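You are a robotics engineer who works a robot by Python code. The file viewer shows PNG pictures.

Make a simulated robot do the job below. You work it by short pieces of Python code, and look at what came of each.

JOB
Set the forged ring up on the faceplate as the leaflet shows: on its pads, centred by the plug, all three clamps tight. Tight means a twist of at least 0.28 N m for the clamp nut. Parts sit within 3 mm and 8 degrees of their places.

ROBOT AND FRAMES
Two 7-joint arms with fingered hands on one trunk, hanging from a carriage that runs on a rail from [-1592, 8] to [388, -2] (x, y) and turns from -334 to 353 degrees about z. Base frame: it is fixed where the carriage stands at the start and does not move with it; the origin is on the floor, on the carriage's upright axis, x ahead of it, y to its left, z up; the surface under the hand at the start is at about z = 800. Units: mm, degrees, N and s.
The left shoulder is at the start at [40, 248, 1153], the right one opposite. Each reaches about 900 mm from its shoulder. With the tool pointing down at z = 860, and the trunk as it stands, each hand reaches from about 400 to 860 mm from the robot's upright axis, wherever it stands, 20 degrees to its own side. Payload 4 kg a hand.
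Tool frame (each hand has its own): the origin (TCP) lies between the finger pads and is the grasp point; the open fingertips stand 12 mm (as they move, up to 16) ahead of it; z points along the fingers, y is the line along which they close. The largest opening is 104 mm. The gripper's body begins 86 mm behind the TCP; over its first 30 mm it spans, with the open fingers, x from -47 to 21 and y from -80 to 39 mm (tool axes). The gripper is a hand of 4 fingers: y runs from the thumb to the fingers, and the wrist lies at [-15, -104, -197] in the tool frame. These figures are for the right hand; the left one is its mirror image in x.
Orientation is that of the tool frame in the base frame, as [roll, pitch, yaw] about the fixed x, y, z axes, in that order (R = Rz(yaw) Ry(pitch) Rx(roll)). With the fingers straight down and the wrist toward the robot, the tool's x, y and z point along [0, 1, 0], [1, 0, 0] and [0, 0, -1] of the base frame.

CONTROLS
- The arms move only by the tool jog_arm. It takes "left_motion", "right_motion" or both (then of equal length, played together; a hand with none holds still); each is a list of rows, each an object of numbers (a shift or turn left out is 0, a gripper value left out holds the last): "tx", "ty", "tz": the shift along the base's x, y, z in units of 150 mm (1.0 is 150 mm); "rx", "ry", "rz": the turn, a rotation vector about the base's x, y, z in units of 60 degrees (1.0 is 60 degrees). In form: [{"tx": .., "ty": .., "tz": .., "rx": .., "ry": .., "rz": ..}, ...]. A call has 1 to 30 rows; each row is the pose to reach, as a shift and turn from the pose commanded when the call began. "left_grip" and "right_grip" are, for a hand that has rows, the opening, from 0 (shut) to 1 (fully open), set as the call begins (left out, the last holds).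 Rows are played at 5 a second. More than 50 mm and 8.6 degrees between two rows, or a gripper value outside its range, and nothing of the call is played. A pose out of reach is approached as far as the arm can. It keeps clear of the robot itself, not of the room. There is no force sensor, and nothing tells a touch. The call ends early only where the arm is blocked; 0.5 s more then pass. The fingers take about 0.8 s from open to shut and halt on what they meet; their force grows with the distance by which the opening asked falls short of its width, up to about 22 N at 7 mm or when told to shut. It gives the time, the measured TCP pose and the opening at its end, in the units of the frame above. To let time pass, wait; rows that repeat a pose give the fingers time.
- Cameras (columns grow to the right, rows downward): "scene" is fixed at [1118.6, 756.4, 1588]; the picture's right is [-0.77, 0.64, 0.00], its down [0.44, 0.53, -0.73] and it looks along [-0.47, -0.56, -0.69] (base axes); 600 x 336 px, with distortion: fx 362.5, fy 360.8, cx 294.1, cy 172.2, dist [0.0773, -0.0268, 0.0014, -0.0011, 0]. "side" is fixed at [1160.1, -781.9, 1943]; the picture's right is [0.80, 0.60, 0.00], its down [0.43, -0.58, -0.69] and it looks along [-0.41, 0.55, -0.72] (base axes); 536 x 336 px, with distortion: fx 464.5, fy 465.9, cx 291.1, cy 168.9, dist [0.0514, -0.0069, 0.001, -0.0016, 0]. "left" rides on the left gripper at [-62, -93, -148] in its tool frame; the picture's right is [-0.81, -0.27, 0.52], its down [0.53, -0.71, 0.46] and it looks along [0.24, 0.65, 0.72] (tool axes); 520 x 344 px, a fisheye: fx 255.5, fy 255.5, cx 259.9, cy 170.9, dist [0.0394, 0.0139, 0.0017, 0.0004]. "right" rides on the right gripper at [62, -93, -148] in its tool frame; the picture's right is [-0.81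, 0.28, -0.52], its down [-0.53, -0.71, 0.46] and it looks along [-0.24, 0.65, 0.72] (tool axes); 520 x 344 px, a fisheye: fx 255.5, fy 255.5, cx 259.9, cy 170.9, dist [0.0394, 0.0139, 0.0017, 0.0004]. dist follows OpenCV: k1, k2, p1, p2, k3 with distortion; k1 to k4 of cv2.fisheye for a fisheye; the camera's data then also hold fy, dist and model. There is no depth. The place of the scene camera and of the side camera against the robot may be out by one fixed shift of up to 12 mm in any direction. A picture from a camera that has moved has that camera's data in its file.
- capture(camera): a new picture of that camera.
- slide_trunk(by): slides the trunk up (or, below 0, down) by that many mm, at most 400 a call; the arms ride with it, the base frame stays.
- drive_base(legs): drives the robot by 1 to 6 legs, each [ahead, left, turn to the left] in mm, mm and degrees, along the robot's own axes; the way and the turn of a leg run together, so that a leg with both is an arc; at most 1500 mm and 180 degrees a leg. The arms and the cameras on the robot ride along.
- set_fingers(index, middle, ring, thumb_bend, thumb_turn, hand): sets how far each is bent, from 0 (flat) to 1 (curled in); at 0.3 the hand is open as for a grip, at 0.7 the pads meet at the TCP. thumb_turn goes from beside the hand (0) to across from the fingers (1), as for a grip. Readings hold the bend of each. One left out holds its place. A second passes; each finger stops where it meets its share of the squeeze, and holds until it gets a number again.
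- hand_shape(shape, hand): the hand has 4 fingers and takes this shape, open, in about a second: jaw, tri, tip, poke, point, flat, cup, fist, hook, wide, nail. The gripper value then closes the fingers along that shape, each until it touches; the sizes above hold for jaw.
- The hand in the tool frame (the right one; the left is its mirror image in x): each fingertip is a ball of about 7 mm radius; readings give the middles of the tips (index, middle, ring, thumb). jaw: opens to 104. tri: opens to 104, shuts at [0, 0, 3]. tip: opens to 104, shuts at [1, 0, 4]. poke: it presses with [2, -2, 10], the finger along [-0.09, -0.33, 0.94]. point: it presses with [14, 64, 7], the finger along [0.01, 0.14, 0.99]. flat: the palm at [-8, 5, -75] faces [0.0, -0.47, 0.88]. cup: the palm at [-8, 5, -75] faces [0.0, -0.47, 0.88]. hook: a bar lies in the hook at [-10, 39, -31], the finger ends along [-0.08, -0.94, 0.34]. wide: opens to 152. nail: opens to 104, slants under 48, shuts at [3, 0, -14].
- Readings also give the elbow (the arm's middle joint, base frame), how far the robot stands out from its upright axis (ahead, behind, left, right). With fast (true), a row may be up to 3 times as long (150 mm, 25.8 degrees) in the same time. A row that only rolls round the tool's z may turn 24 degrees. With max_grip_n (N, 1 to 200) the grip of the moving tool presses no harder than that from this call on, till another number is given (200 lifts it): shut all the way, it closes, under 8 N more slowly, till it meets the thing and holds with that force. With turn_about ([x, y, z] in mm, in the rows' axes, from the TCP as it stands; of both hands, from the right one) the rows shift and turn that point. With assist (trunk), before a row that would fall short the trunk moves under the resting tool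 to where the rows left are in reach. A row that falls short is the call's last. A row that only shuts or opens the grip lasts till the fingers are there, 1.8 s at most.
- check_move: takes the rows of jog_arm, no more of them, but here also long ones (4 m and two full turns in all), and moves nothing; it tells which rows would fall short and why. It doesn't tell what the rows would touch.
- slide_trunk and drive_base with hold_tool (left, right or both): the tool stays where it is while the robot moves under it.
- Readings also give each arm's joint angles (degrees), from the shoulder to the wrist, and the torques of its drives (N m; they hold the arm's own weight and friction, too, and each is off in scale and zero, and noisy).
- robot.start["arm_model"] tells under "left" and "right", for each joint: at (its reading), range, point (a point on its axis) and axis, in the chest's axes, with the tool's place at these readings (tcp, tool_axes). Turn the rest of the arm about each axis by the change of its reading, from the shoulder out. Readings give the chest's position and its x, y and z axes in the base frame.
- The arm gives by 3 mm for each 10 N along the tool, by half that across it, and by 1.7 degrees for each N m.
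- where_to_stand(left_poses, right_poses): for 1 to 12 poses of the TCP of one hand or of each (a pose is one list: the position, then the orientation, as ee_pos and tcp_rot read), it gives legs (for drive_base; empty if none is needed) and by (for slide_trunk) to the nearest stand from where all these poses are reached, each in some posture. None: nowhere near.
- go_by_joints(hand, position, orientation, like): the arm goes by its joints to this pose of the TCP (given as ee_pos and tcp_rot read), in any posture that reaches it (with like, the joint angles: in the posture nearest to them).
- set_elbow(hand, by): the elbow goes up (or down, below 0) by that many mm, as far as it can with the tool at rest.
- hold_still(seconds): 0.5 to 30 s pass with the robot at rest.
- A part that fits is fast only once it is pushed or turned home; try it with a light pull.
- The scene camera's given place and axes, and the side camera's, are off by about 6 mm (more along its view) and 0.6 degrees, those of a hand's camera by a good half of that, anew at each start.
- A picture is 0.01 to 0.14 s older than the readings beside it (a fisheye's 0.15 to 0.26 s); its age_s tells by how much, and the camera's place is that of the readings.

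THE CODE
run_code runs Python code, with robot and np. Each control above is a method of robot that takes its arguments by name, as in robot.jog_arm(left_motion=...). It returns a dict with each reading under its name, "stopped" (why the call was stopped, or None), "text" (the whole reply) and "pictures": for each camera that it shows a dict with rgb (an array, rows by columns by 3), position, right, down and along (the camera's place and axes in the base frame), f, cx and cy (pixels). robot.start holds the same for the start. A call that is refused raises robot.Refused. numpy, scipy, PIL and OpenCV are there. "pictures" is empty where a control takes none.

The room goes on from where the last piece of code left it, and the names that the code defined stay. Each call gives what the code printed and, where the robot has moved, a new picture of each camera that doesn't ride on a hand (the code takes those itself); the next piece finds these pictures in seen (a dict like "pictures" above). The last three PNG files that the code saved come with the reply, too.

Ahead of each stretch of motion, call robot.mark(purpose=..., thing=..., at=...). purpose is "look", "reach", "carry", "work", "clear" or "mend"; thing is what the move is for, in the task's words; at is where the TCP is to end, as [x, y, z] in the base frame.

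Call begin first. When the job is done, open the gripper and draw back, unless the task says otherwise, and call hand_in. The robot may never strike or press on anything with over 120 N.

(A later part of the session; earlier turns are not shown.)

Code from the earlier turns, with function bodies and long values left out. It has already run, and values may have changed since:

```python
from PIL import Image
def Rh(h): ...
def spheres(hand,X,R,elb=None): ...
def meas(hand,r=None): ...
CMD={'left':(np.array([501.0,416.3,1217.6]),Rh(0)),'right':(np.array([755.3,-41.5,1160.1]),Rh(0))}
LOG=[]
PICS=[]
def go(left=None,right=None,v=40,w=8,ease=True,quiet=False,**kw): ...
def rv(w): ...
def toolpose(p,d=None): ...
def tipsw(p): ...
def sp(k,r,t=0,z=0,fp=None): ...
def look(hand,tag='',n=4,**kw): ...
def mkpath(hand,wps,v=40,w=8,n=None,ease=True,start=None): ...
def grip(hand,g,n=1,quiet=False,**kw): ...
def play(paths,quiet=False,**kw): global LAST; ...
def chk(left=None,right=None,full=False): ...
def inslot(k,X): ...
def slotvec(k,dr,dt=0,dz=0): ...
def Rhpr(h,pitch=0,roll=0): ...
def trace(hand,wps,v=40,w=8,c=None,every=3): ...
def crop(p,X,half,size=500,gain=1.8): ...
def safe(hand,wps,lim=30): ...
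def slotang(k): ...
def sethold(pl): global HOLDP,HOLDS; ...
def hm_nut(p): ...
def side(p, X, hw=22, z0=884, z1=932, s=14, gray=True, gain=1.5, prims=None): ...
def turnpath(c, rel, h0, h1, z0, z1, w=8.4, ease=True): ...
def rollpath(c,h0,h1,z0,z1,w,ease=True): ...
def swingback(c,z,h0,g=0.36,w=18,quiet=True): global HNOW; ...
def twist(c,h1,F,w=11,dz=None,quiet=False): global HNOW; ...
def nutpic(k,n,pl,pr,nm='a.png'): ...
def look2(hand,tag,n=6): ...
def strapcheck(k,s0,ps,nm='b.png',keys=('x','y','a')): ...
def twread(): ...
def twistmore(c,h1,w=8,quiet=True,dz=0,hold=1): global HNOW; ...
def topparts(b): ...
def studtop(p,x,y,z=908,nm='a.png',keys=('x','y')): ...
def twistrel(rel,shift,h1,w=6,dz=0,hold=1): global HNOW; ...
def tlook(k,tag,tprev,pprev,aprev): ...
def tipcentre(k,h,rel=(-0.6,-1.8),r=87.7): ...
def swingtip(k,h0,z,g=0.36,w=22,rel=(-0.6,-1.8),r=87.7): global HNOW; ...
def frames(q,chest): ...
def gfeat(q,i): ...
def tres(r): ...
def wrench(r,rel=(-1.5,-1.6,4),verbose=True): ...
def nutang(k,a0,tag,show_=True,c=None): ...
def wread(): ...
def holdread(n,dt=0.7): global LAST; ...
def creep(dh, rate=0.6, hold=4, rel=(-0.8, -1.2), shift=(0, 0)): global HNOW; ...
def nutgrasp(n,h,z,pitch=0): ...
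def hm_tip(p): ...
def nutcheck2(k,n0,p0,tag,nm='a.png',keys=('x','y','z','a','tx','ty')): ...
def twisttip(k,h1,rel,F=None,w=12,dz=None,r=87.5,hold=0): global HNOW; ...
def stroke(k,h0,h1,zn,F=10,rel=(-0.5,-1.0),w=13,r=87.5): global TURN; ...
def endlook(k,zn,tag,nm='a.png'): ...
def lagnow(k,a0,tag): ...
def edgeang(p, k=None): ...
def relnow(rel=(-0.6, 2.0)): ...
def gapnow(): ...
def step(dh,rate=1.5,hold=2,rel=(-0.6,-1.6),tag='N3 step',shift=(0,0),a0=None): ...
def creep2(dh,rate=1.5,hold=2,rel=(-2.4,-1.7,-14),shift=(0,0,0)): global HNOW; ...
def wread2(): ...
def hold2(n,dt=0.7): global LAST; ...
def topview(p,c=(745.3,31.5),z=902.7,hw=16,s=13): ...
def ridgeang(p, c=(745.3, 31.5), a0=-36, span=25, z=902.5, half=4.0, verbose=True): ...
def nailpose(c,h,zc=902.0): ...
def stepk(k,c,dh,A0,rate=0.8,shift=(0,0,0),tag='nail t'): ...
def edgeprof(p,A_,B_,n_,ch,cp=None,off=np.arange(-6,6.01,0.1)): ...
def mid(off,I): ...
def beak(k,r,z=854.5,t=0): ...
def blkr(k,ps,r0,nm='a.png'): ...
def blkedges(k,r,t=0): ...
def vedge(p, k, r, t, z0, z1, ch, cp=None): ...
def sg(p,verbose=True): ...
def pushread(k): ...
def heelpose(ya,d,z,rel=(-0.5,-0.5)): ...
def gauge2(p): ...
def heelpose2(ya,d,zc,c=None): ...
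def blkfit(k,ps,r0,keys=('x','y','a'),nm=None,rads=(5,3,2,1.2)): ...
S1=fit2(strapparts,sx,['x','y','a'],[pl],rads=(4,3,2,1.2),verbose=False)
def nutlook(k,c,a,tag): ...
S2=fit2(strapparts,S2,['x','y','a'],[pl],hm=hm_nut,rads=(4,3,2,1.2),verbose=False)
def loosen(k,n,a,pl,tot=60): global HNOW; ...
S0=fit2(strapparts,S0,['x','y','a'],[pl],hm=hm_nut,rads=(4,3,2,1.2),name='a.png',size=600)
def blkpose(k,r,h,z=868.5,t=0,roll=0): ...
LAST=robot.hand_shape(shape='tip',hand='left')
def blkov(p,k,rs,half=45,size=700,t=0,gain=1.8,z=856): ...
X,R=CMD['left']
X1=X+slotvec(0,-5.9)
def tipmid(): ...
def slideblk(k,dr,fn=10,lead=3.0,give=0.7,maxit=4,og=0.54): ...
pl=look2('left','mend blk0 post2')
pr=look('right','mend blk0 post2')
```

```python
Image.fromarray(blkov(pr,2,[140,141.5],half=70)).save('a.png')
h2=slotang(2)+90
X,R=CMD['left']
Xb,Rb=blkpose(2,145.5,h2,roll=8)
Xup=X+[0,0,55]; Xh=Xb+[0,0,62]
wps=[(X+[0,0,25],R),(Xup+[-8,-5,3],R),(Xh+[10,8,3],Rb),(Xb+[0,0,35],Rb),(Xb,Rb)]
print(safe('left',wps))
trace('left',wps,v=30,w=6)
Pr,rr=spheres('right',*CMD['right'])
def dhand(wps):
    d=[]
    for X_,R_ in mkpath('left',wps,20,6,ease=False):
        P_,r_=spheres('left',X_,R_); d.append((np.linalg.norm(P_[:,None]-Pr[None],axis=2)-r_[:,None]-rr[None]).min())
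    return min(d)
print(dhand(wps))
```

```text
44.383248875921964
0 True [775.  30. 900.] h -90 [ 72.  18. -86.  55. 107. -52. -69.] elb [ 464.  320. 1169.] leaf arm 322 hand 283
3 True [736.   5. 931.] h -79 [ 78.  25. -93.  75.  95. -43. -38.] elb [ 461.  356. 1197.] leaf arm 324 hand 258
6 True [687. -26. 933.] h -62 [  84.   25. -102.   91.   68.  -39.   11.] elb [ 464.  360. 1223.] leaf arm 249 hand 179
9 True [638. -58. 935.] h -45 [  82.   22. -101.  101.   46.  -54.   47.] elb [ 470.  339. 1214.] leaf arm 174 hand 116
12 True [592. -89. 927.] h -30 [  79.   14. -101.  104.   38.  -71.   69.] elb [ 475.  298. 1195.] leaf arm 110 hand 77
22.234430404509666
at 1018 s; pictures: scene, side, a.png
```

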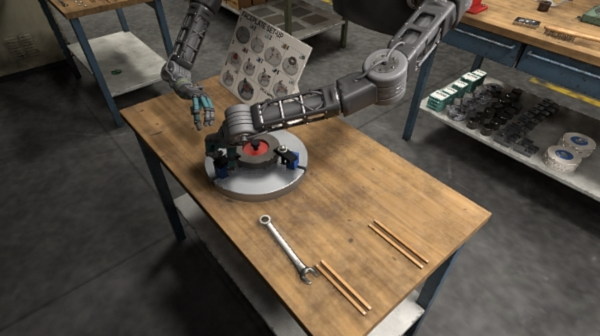

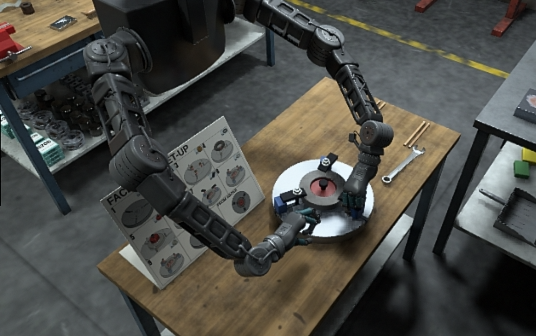

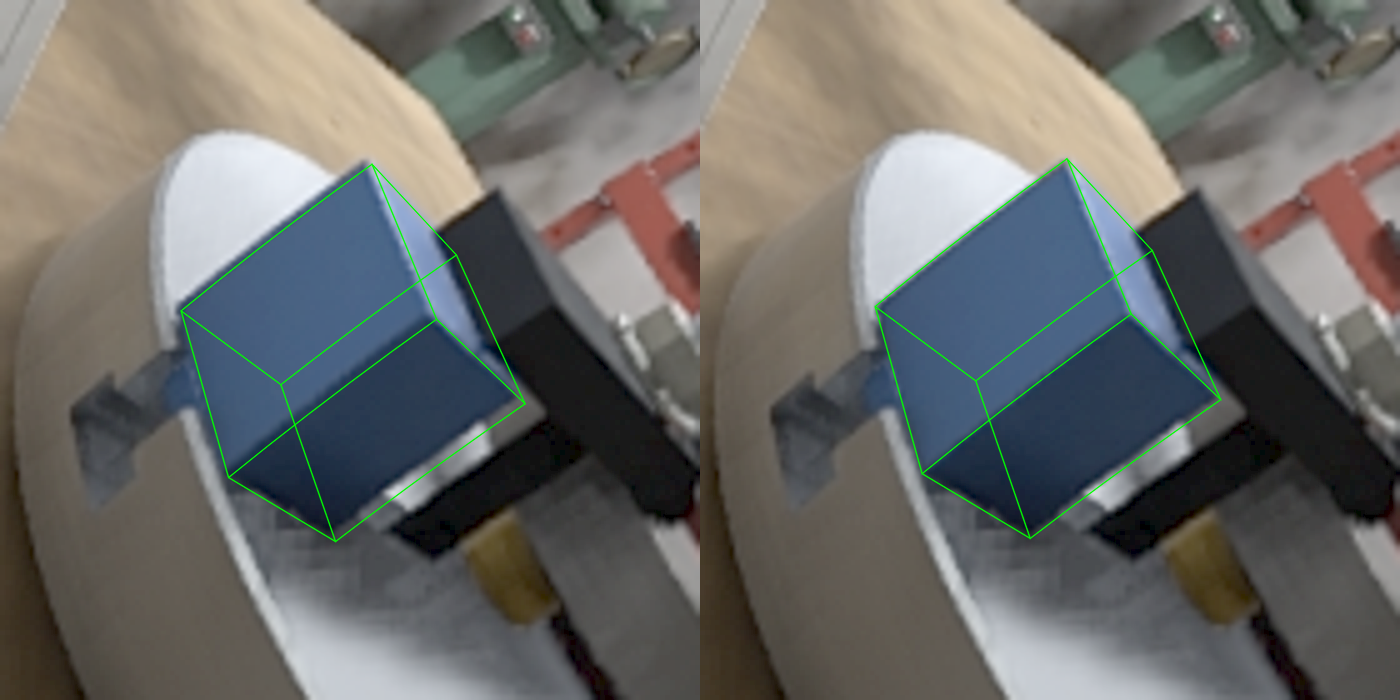

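```python
wps=[(X+[0,0,25],R,25),(Xup+[-12,0,3],R),((Xup+Xh)/2+[-8,14,8],Rhpr(-62,0,9)),(Xh+[6,8,0],Rb),(Xb+[0,0,28],Rb,25)]
print(safe('left',wps),dhand([w[:2] for w in wps]))
robot.mark(purpose='mend',thing='step block under the third strap',at=[float(v) for v in Xb])
go(left=wps,v=35,w=7)
pl=look2('left','mend blk2 hover'); sethold(pl); pr=look('right','mend blk2 hover')
print(np.array([inslot(2,t) for t in tipsw(pl)]))
b2=blkfit(2,[pl,pr],141.5,nm='b.png')
Image.fromarray(np.vstack([np.array(Image.fromarray(pl['rgb']).resize((1040,688),Image.BICUBIC)),np.array(Image.fromarray(pr['rgb']).resize((1040,688),Image.BICUBIC))])).save('a.png')
```

```text
58.19799781731196 35.13877200376519
t 1020.9 left [583.8 -93.9 899.5] h -30.4 open 56.7 err [-1.37  0.17 -0.52] [-0.14 -0.03 -0.13] 
     q [75.6, 13.2, -101.8, 102.3, 34.4, -70.2, 69.9] elb [472.8, 291.6, 1177.5] chest [121.3, 0.3, 1259.8] 
     tips [[-0.9, 35.2, 3.8], [8.0, -4.2, -48.1], [24.6, -7.3, -55.6], [0.0, -36.1, 3.1]] turn [170.0, -120.0]
pic 457 tex 161 edges 17 rms 0.57 tool [584.43 -93.61 899.98] -cmd [-0.74  0.46 -0.05] sd [0.08 0.09 0.1 ] rot [-0.13  0.08 -0.16]
pic 458 tex 30 edges 109 rms 0.93 tool [ 733.77 -137.79  898.55] -cmd [-1.23  0.21  0.55] sd [0.17 0.15 0.08] rot [ 0.19  0.11 -0.03]
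[[146.04  35.33 896.09]
 [144.19  -4.06 948.72]
 [128.76  -7.12 958.41]
 [145.04 -35.97 896.91]]
block 2 r,t [142.07   0.57] yaw 0.3
at 1021 s; pictures: scene, side, b.png, a.png
```

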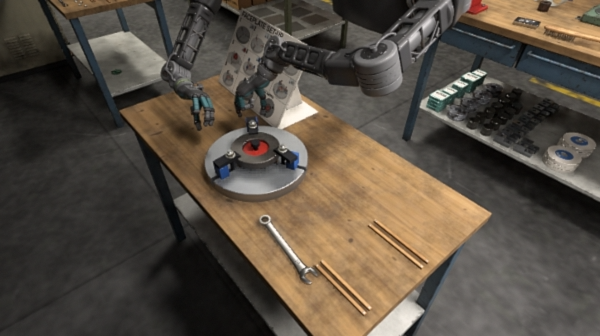

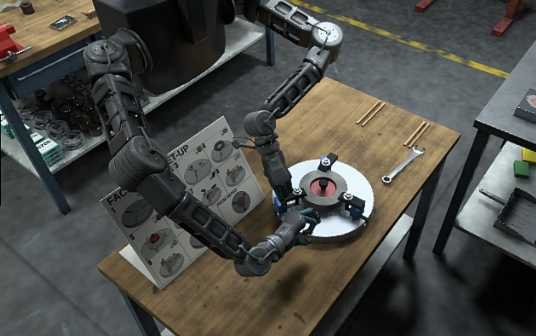

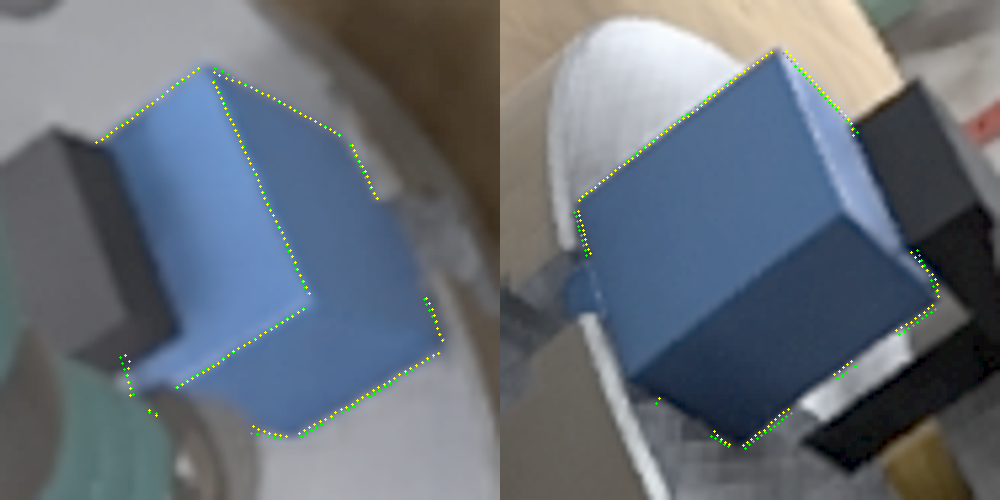

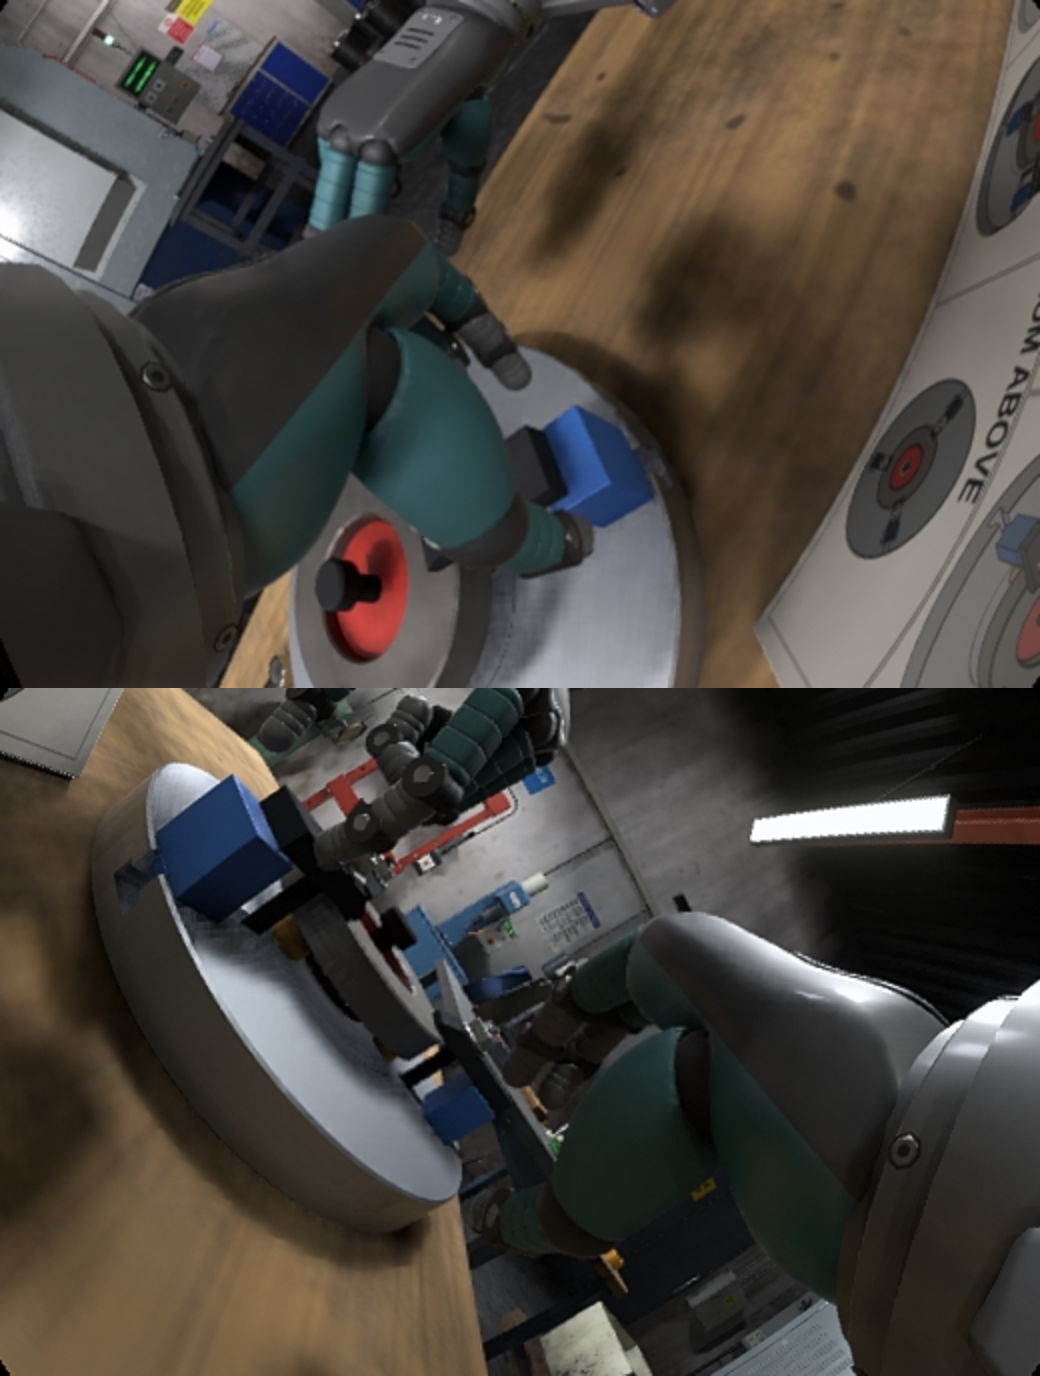

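```python
Xm=sp(2,135,5,0)
Image.fromarray(side(pr,Xm,hw=60,z0=850,z1=970,s=8,gray=False,gain=1.8)).save('a.png')
```

```text
Traceback (most recent call last):
  File "code390", line 2, in <module>
    Image.fromarray(side(pr,Xm,hw=60,z0=850,z1=970,s=8,gray=False,gain=1.8)).save('a.png')
                    ~~~~^^^^^^^^^^^^^^^^^^^^^^^^^^^^^^^^^^^^^^^^^^^^^^^^^^^
  File "code223", line 11, in side
    r=int((z1-z)*s); im[r,::10]=(0,255,0); cv2.putText(im,str(z),(2,r-2),0,0.4,(255,255,0),1)
                     ~~^^^^^^^^
IndexError: index 960 is out of bounds for axis 0 with size 960
at 1021 s; pictures: none, as the robot has not moved
```

```python
Image.fromarray(side(pr,Xm,hw=60,z0=851,z1=971,s=8,gray=False,gain=1.8)).save('a.png')
```

```text
at 1021 s; pictures: a.png
```

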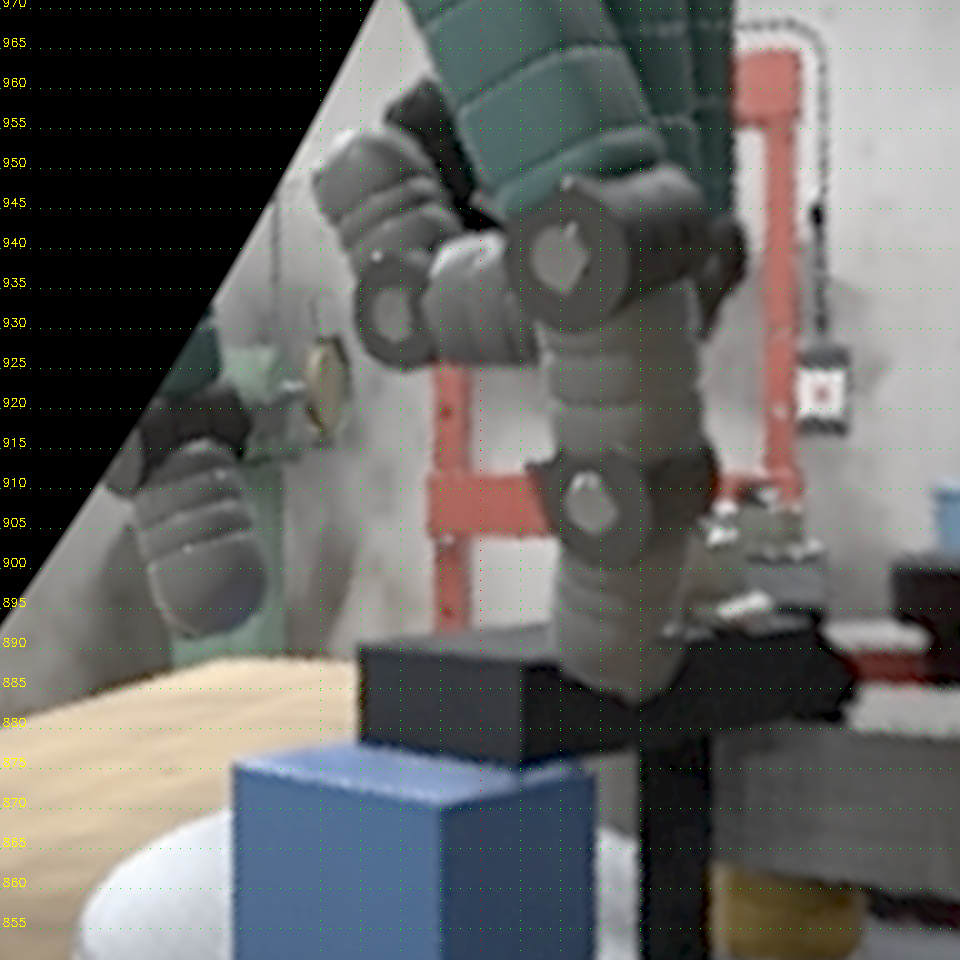

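```python
off=toolpose(pl)[0]-pl['cmd'][0]
Xb,Rb=blkpose(2,148,h2,z=868.5,t=0.5,roll=8); Xb=Xb-off
robot.mark(purpose='mend',thing='step block under the third strap',at=[float(v) for v in Xb+slotvec(2,-20)])
go(left=[(Xb+[0,0,8],Rb,14),(Xb,Rb,6)],quiet=True); print(inslot(2,tipmid()),meas('left')[0]-Xb)
def slideblk(k,dr,fn=10,lead=2.0,give=0.7,maxit=4,og=0.54,first=None):
    X,R=CMD['left']; u=slotvec(k,1.0)*np.sign(dr)
    grip('left',0.0,max_grip_n=fn,quiet=True); m0=tipmid(); print('pinch',LAST['time_s'],LAST['left_opening'],'gap %.1f'%gapnow(),inslot(k,m0))
    if 45<gapnow()<54:
        done=0; c=0
        for it in range(maxit):
            rem=abs(dr)+give-done
            if rem<0.35: break
            step=rem+(lead if it==0 else 0)
            if it==0 and first: step=first
            step=min(step,abs(dr)+give+7-c)
            if step<0.2: break
            n=max(2,int(np.ceil(step/1.6))); ss=np.r_[np.sin(np.arange(1,n+1)/n*np.pi/2),1]
            play({'left':[(X+u*(c+step*s),R) for s in ss]},True); c+=step; done=(tipmid()-m0)@u
            print('  cmd %.1f done %.1f'%(c,done),inslot(k,tipmid()),'gap %.1f'%gapnow(),end=' '); w=wrench(LAST,rel=(0,0,3.5))
            if abs(w[:3]@u)>12 or abs(tipmid()[2]-m0[2])>3.5 or c-done>5.5: print('abort'); break
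    grip('left',og,n=2,max_grip_n=200,quiet=True)
slideblk(2,-17.5,first=9)
pl=look2('left','mend blk2 post'); sethold(pl); pr=look('right','mend blk2 post')
Image.fromarray(np.vstack([blkov(pl,2,[124,125.5]),blkov(pr,2,[124,125.5],half=70)])).save('a.png')
```

```text
[147.97   0.26 869.12] [-1.37  0.94  0.53]
pinch 1024.2 33.4 gap 48.5 [147.39  -0.81 868.23]
  cmd 9.0 done 4.2 [143.23   0.23 867.84] gap 48.6 t 1025.7 h -30.6 F(tool) [3.2 0.1 1.4]  Mz(cw) -0.02 +-0.08  chi 0.8
  cmd 23.0 done 18.6 [128.82  -0.08 868.14] gap 48.6 t 1027.8 h -30.7 F(tool) [ 3.9 -1.1  1.1]  Mz(cw) 0.04 +-0.08  chi 1.1
pic 459 tex 122 edges 27 rms 0.61 tool [596.42 -76.65 871.54] -cmd [-0.28  0.4  -0.52] sd [0.09 0.1  0.1 ] rot [-0.13  0.08 -0.16]
pic 460 tex 30 edges 116 rms 0.85 tool [ 733.98 -137.78  898.7 ] -cmd [-1.02  0.22  0.7 ] sd [0.16 0.14 0.07] rot [0.11 0.11 0.02]
at 1029 s; pictures: scene, side, a.png
```

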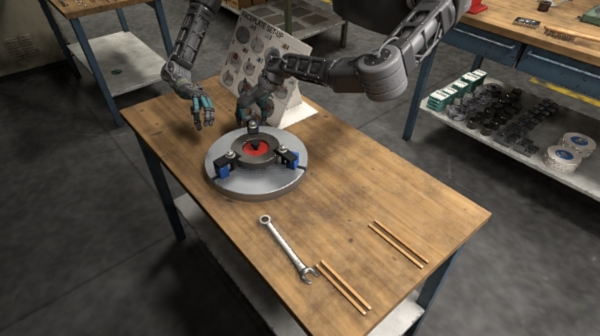

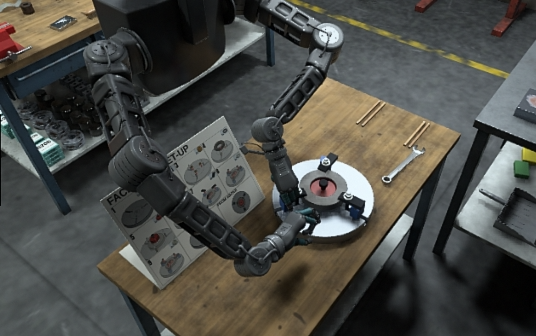

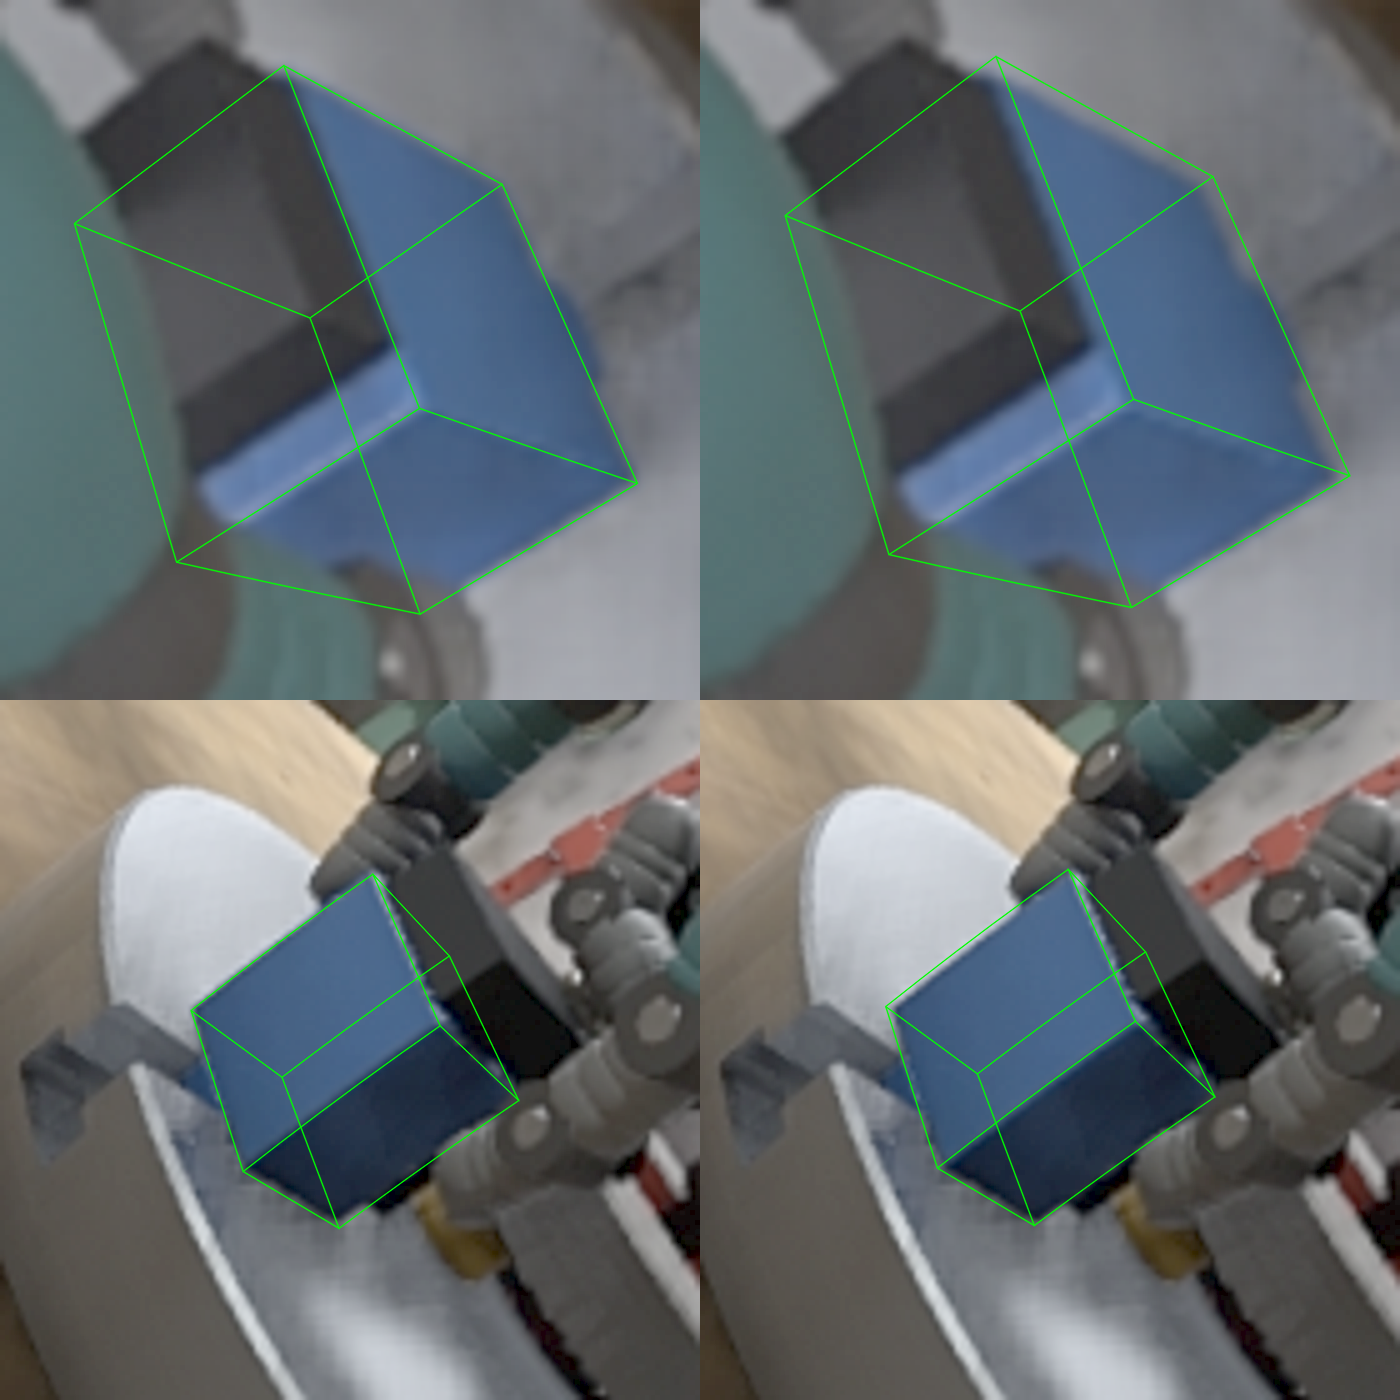

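```python
b2=blkfit(2,[pl,pr],124,nm=None,rads=(2,1.5,1.2))
s2=strapcheck(2,S2,[pl,pr],nm='b.png')
s2b=strapcheck(2,S2,[PICS[457],PICS[458]],nm='c.png')
```

```text
block 2 r,t [124.17  -0.17] yaw 0.4
x=614.21(0.13) y=-42.82(0.09) a=-118.97(0.21) n 313 rms 0.88
strap 2 r,t [86.68  0.24] yaw 1.3
x=614.21(0.13) y=-43.03(0.09) a=-118.99(0.21) n 319 rms 0.74
strap 2 r,t [86.87  0.34] yaw 1.3
at 1029 s; pictures: b.png, c.png
```

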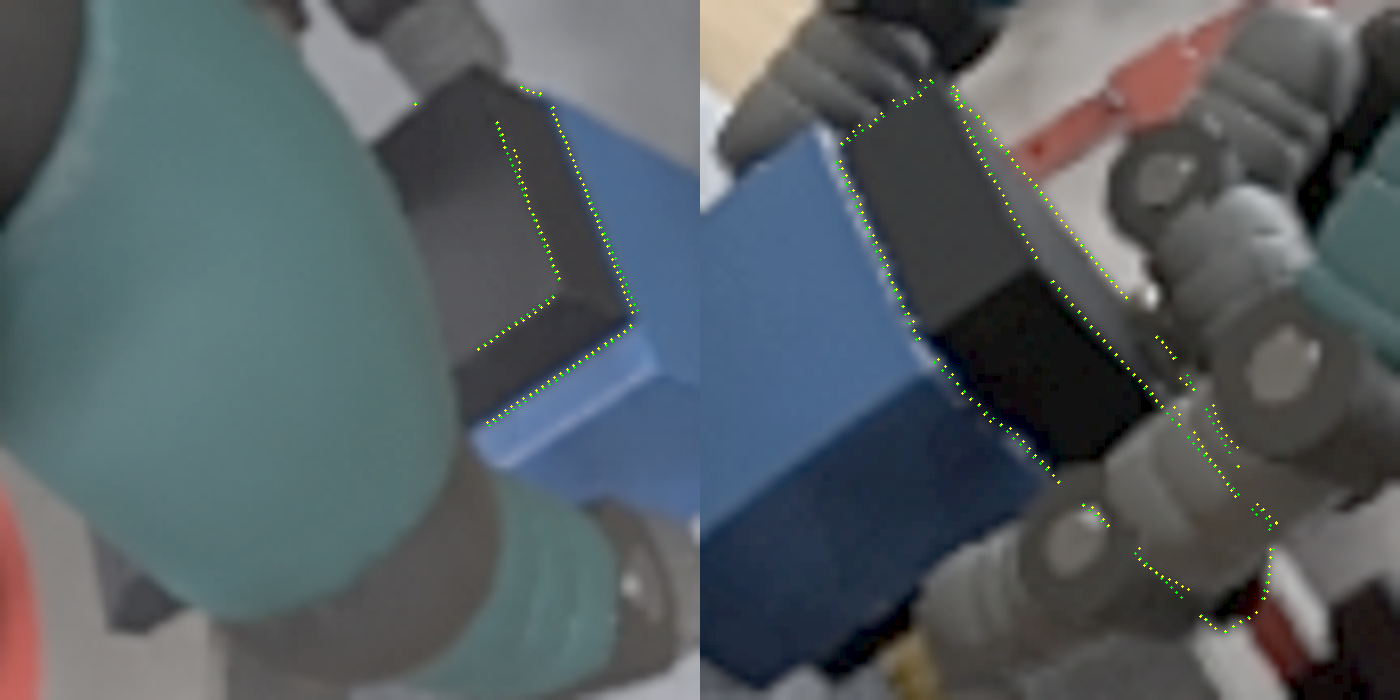

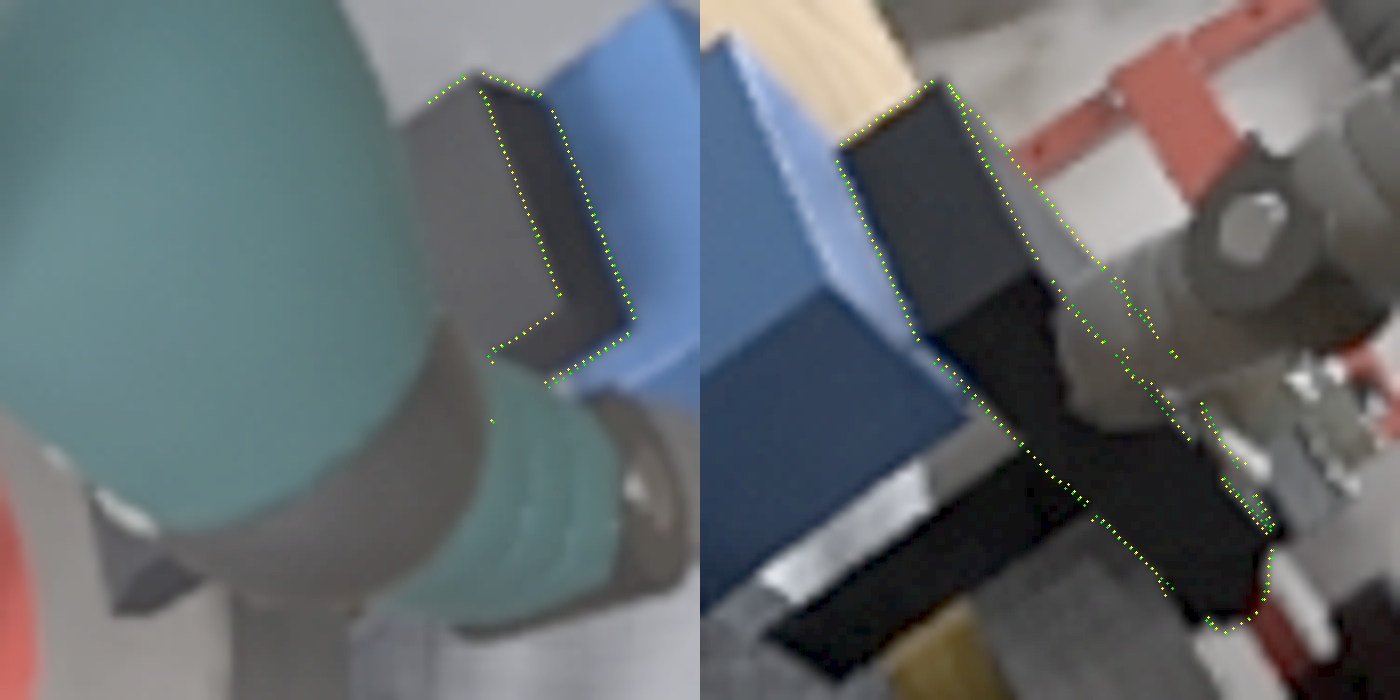

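```python
S2=s2
X,R=CMD['left']; ya=92.4
Xe,Re=heelpose(ya,42,888)
wps=[(X+[0,0,25],R,25),(X+[0,4,58],R),((X+Xe)/2+[0,0,62],Rhpr(-14,0,4)),(Xe+[0,-12,46],Re),(Xe+[0,0,22],Re,20)]
print(safe('left',wps),dhand([w[:2] for w in wps]))
print(chk(left=[w[:2] for w in wps]+[(Xe,Re),heelpose(107,42,888),heelpose(122,42,888),blkpose(1,118,29.7),blkpose(1,128,29.7)]))
robot.mark(purpose='mend',thing='askew strap of the second clamp',at=[float(v) for v in Xe])
go(left=wps,v=38,w=7,left_grip=0.48)
pl=look2('left','mend strap1 hover'); sethold(pl)
s1=strapcheck(1,S1,[pl],nm='b.png')
b1=blkfit(1,[pl],119.3,nm='c.png')
print(tipsw(pl))
Image.fromarray(np.array(Image.fromarray(pl['rgb']).resize((1040,688),Image.BICUBIC))).save('a.png')
```

```text
65.49783520600155 49.44284359670819
every row is in reach
t 1031.9 left [614.1 151.4 909.8] h 2.1 open 48.3 err [ 0.48  0.42 -0.2 ] [ 0.4   0.02 -0.3 ] 
     q [74.5, 50.4, -99.1, 120.4, 32.4, -71.1, 85.7] elb [380.0, 479.5, 1192.3] chest [121.0, -0.6, 1261.3] 
     tips [[0.2, 31.1, 3.9], [9.7, -4.2, -47.2], [25.5, -7.2, -54.8], [-0.1, -32.9, 3.2]] turn [230.0, -100.0]
pic 461 tex 95 edges 94 rms 0.64 tool [613.91 150.39 910.75] -cmd [ 0.29 -0.6   0.75] sd [0.07 0.08 0.07] rot [ 0.26  0.05 -0.24]
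x=615.33(0.04) y=107.39(0.05) a=92.40(0.09) n 333 rms 0.76
strap 1 r,t [86.35 -0.48] yaw -27.3
block 1 r,t [119.24   0.16] yaw -1.1
[[644.98 151.78 906.83]
 [609.38 159.71 957.99]
 [605.8  175.35 965.67]
 [581.03 149.06 907.57]]
at 1032 s; pictures: scene, side, b.png, c.png, a.png
```

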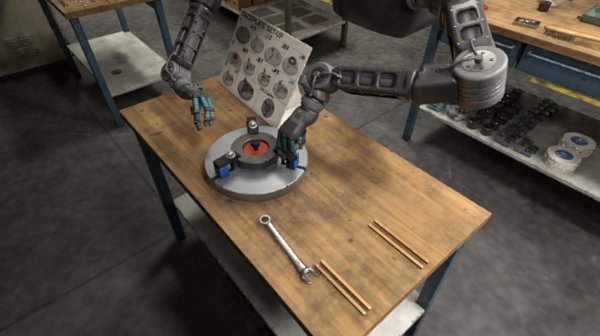

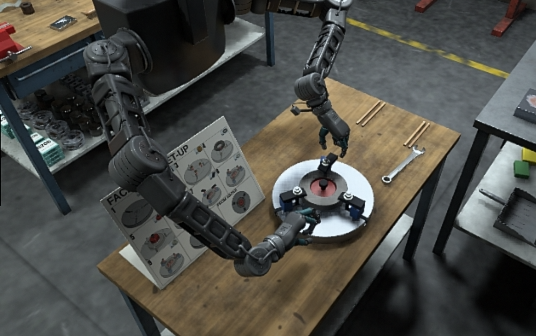

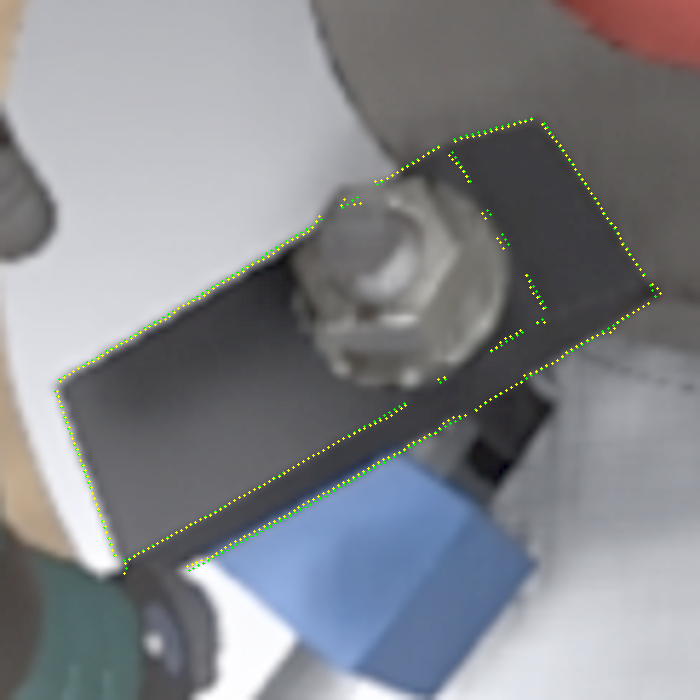

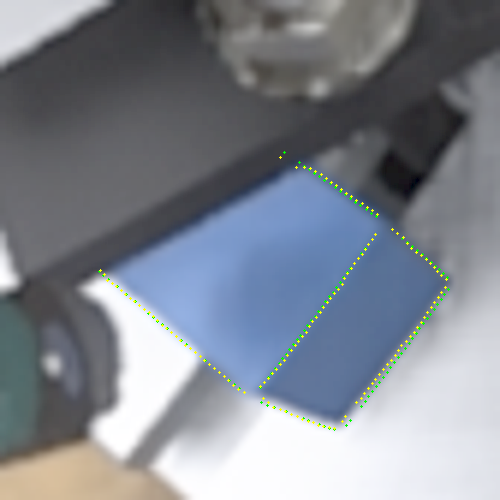

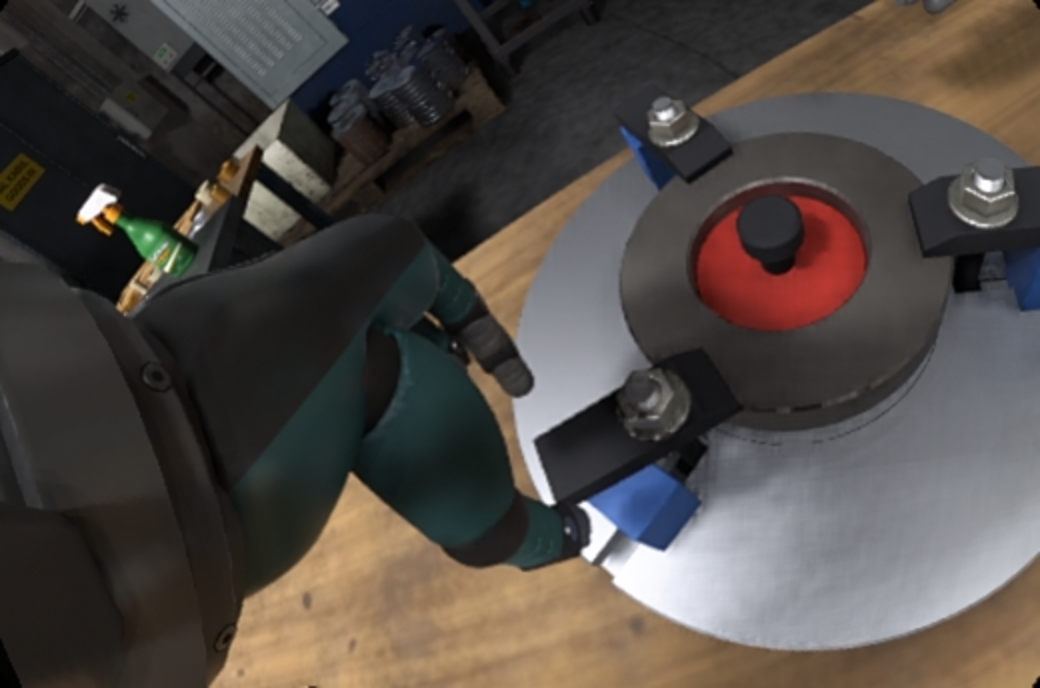

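```python
off=toolpose(pl)[0]-pl['cmd'][0]
c0=np.array([615.33,107.39]); c1=sp(1,87.5,0,0)[:2]
def hp(s,ya1,d=42,z=889):
    ya_=92.4+(ya1-92.4)*s; c=c0+(c1-c0)*min(s,1); R=Rh(ya_-90)
    P_=c+d*np.array([np.cos(np.radians(ya_)),np.sin(np.radians(ya_))])
    return np.r_[P_-R[:2,:2]@np.array([0,-0.8]),z]-off*[0.5,0.5,0.5],R
ya1=121.0
robot.mark(purpose='mend',thing='askew strap of the second clamp',at=[float(v) for v in hp(1,ya1)[0]])
Xe,Re=hp(0,ya1)
go(left=[(Xe+[0,0,6],Re,12),(Xe,Re,5)],quiet=True); print(tipmid(),meas('left')[0]-Xe)
grip('left',0.0,max_grip_n=8,quiet=True); m0=tipmid(); print('pinch',LAST['time_s'],'gap %.1f'%gapnow(),m0)
def yawnow():
    d=tipmid()[:2]-m0[:2]+c0+42*np.array([np.cos(np.radians(92.4)),np.sin(np.radians(92.4))])-c1
    return np.degrees(np.arctan2(d[1],d[0])),np.linalg.norm(d)
if 37<gapnow()<45:
    n=12; ss=(1-np.cos(np.arange(1,n+1)/n*np.pi))/2
    play({'left':[hp(s,ya1) for s in np.r_[ss,1]]},True); y_,d_=yawnow(); print(y_,d_,tipmid(),'gap %.1f'%gapnow()); wrench(LAST,rel=(0,0,3.5))
    rem=ya1+0.5-y_
    if 0.8<rem<7:
        s2_=1+rem/(ya1-92.4); play({'left':[hp(1+(s2_-1)*s,ya1) for s in (0.5,0.9,1,1)]},True); print(yawnow(),tipmid(),'gap %.1f'%gapnow()); wrench(LAST,rel=(0,0,3.5))
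grip('left',0.54,n=2,max_grip_n=200)
pl=look2('left','mend strap1 post'); sethold(pl)
s1=strapcheck(1,dict(S1,x=c1[0],y=c1[1],a=120.5),[pl],nm='b.png')
Image.fromarray(np.array(Image.fromarray(pl['rgb']).resize((1040,688),Image.BICUBIC))).save('a.png')
Image.fromarray(blkov(pl,1,[118,119.5])).save('c.png')
```

```text
[613.1  150.14 883.35] [-0.23  0.42 -1.73]
pinch 1035.5 gap 38.6 [613.59 149.11 884.9 ]
120.77402694330102 42.35712721217509 [592.69 144.3  884.64] gap 40.2
t 1038.3 h 30.9 F(tool) [ 0.8 -2.3 -0.3]  Mz(cw) -0.15 +-0.08  chi 0.9
t 1039.6 left [592.  144.9 888.1] h 30.9 open 55.9 err [-1.25  0.04 -0.53] [-0.22 -0.02 -0.1 ] 
     q [67.7, 41.1, -95.7, 117.6, 30.9, -93.9, 112.2] elb [404.9, 437.6, 1159.6] chest [121.0, -0.6, 1260.5] 
     tips [[-0.6, 35.1, 3.8], [8.7, -3.3, -48.4], [24.9, -7.3, -55.3], [0.3, -35.7, 3.3]] turn [90.0, -70.0]
pic 462 tex 74 edges 73 rms 0.60 tool [592.86 144.58 888.02] -cmd [-0.39 -0.28 -0.61] sd [0.08 0.07 0.09] rot [-0.17 -0.02 -0.  ]
x=613.95(0.05) y=107.54(0.05) a=119.00(0.09) n 322 rms 0.98
strap 1 r,t [87.17  0.64] yaw -0.7
at 1040 s; pictures: scene, side, b.png, a.png, c.png
```

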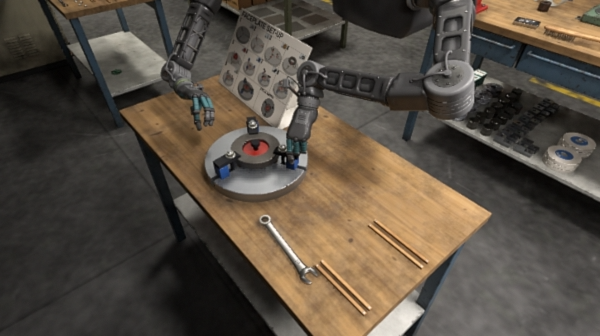

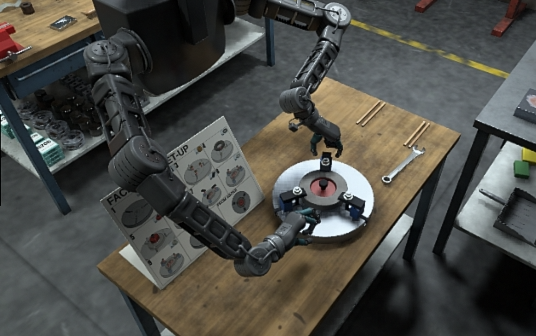

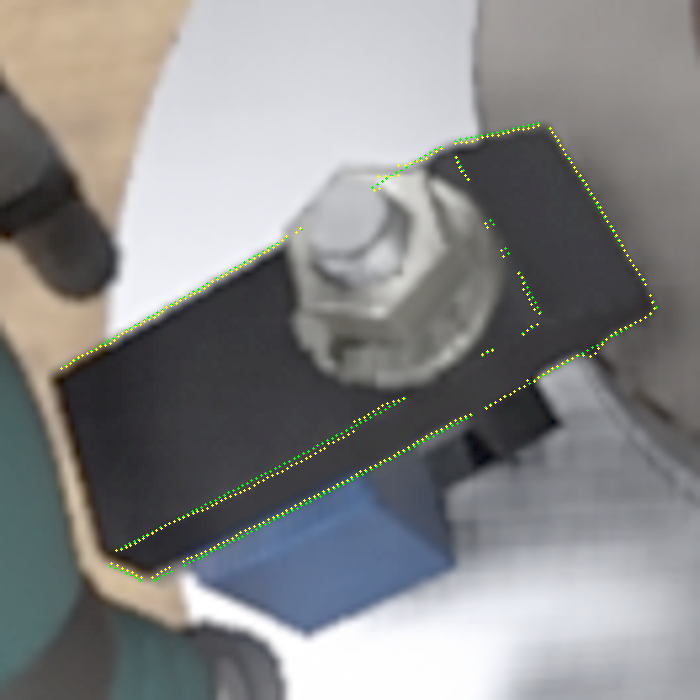

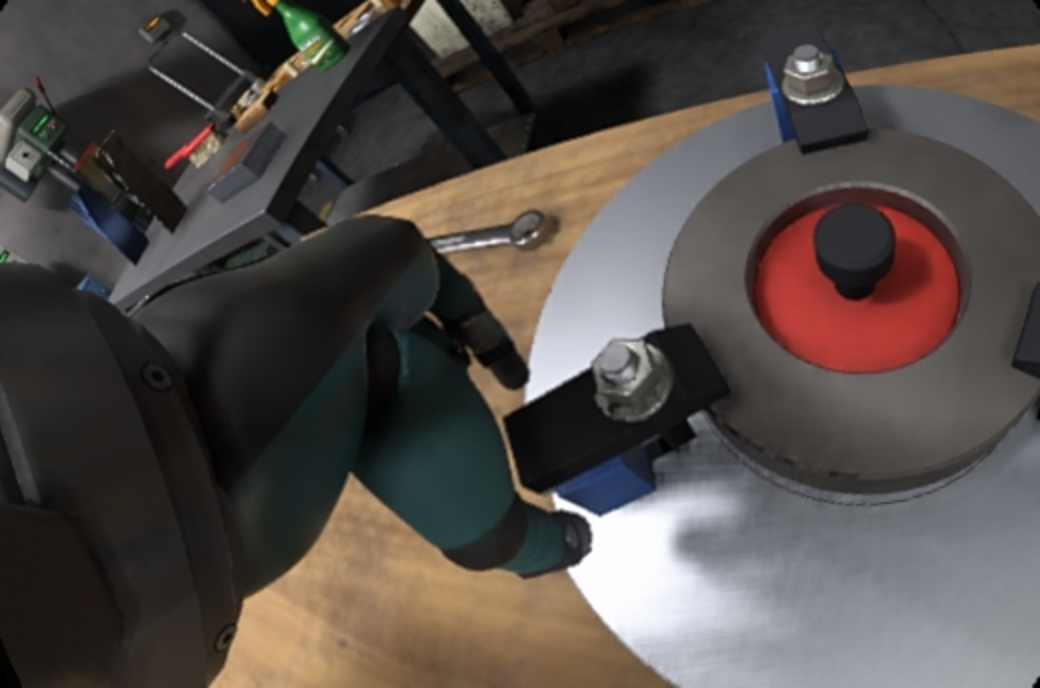

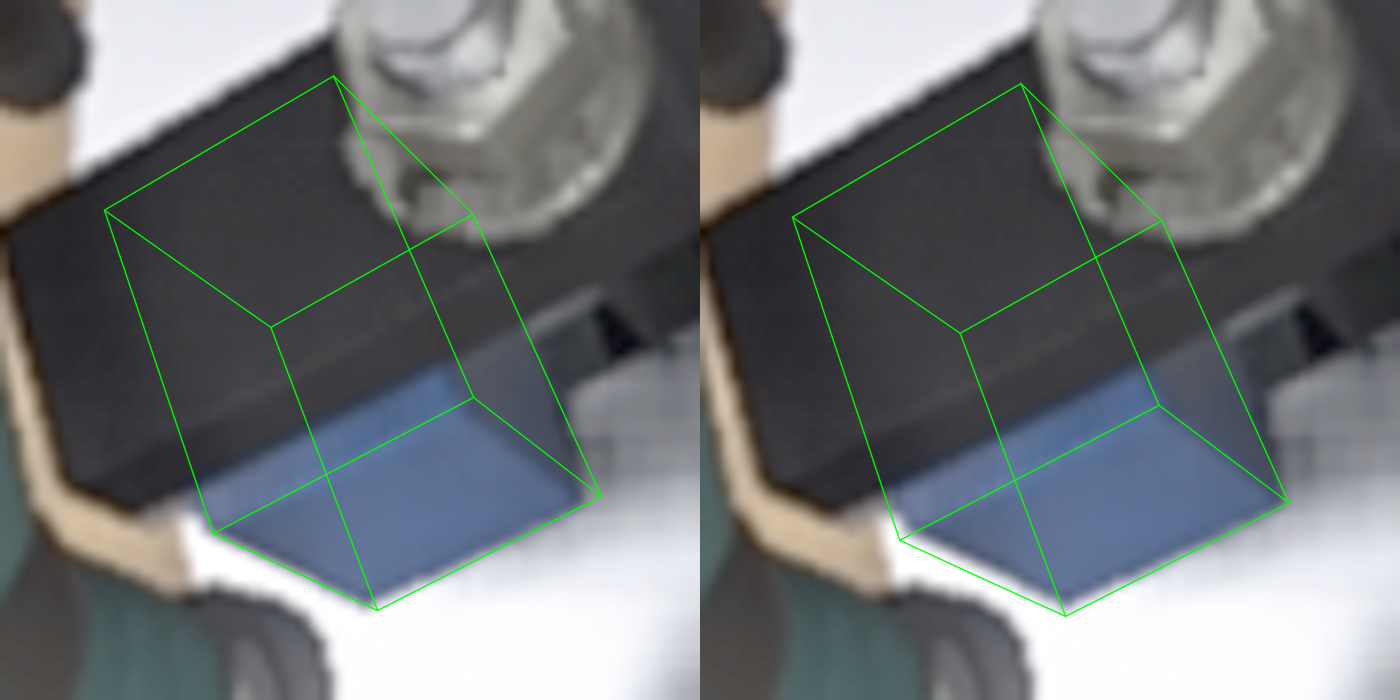

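```python
S1=s1
off=toolpose(pl)[0]-pl['cmd'][0]
Xb,Rb=blkpose(1,118.5,29.7,z=869,t=0.1,roll=0); Xb=Xb-off
print(chk(left=[(Xb,Rb),(Xb+slotvec(1,10),Rb)]))
robot.mark(purpose='mend',thing='step block under the second strap',at=[float(v) for v in Xb+slotvec(1,8)])
go(left=[(Xb+[0,0,5],Rb,12),(Xb,Rb,5)],quiet=True); print(inslot(1,tipmid()),meas('left')[0]-Xb)
slideblk(1,5.3,lead=2.0)
pl=look2('left','mend blk1 post'); sethold(pl)
Image.fromarray(blkov(pl,1,[123.5,125])).save('c.png')
s1=strapcheck(1,S1,[pl],nm='b.png')
```

```text
every row is in reach
[118.97  -1.26 868.85] [ 0.05  0.25 -0.71]
pinch 1042.7 32.9 gap 48.0 [119.16   0.7  869.05]
  cmd 8.0 done 5.1 [124.24   1.24 869.85] gap 47.9 t 1044.2 h 29.8 F(tool) [ 3.3 -0.5 -3.3]  Mz(cw) 0.08 +-0.08  chi 2.3
  cmd 8.9 done 7.4 [126.53   0.44 869.45] gap 47.5 t 1045.0 h 29.8 F(tool) [ 3.2 -0.4 -3.2]  Mz(cw) 0.00 +-0.08  chi 1.3
pic 463 tex 75 edges 81 rms 0.65 tool [595.83 144.17 873.38] -cmd [0.31 0.27 0.27] sd [0.07 0.07 0.08] rot [-0.15 -0.07  0.09]
x=613.95(0.04) y=107.78(0.05) a=118.58(0.10) n 278 rms 0.89
strap 1 r,t [87.37  0.52] yaw -1.1
at 1046 s; pictures: scene, side, c.png, b.png
```

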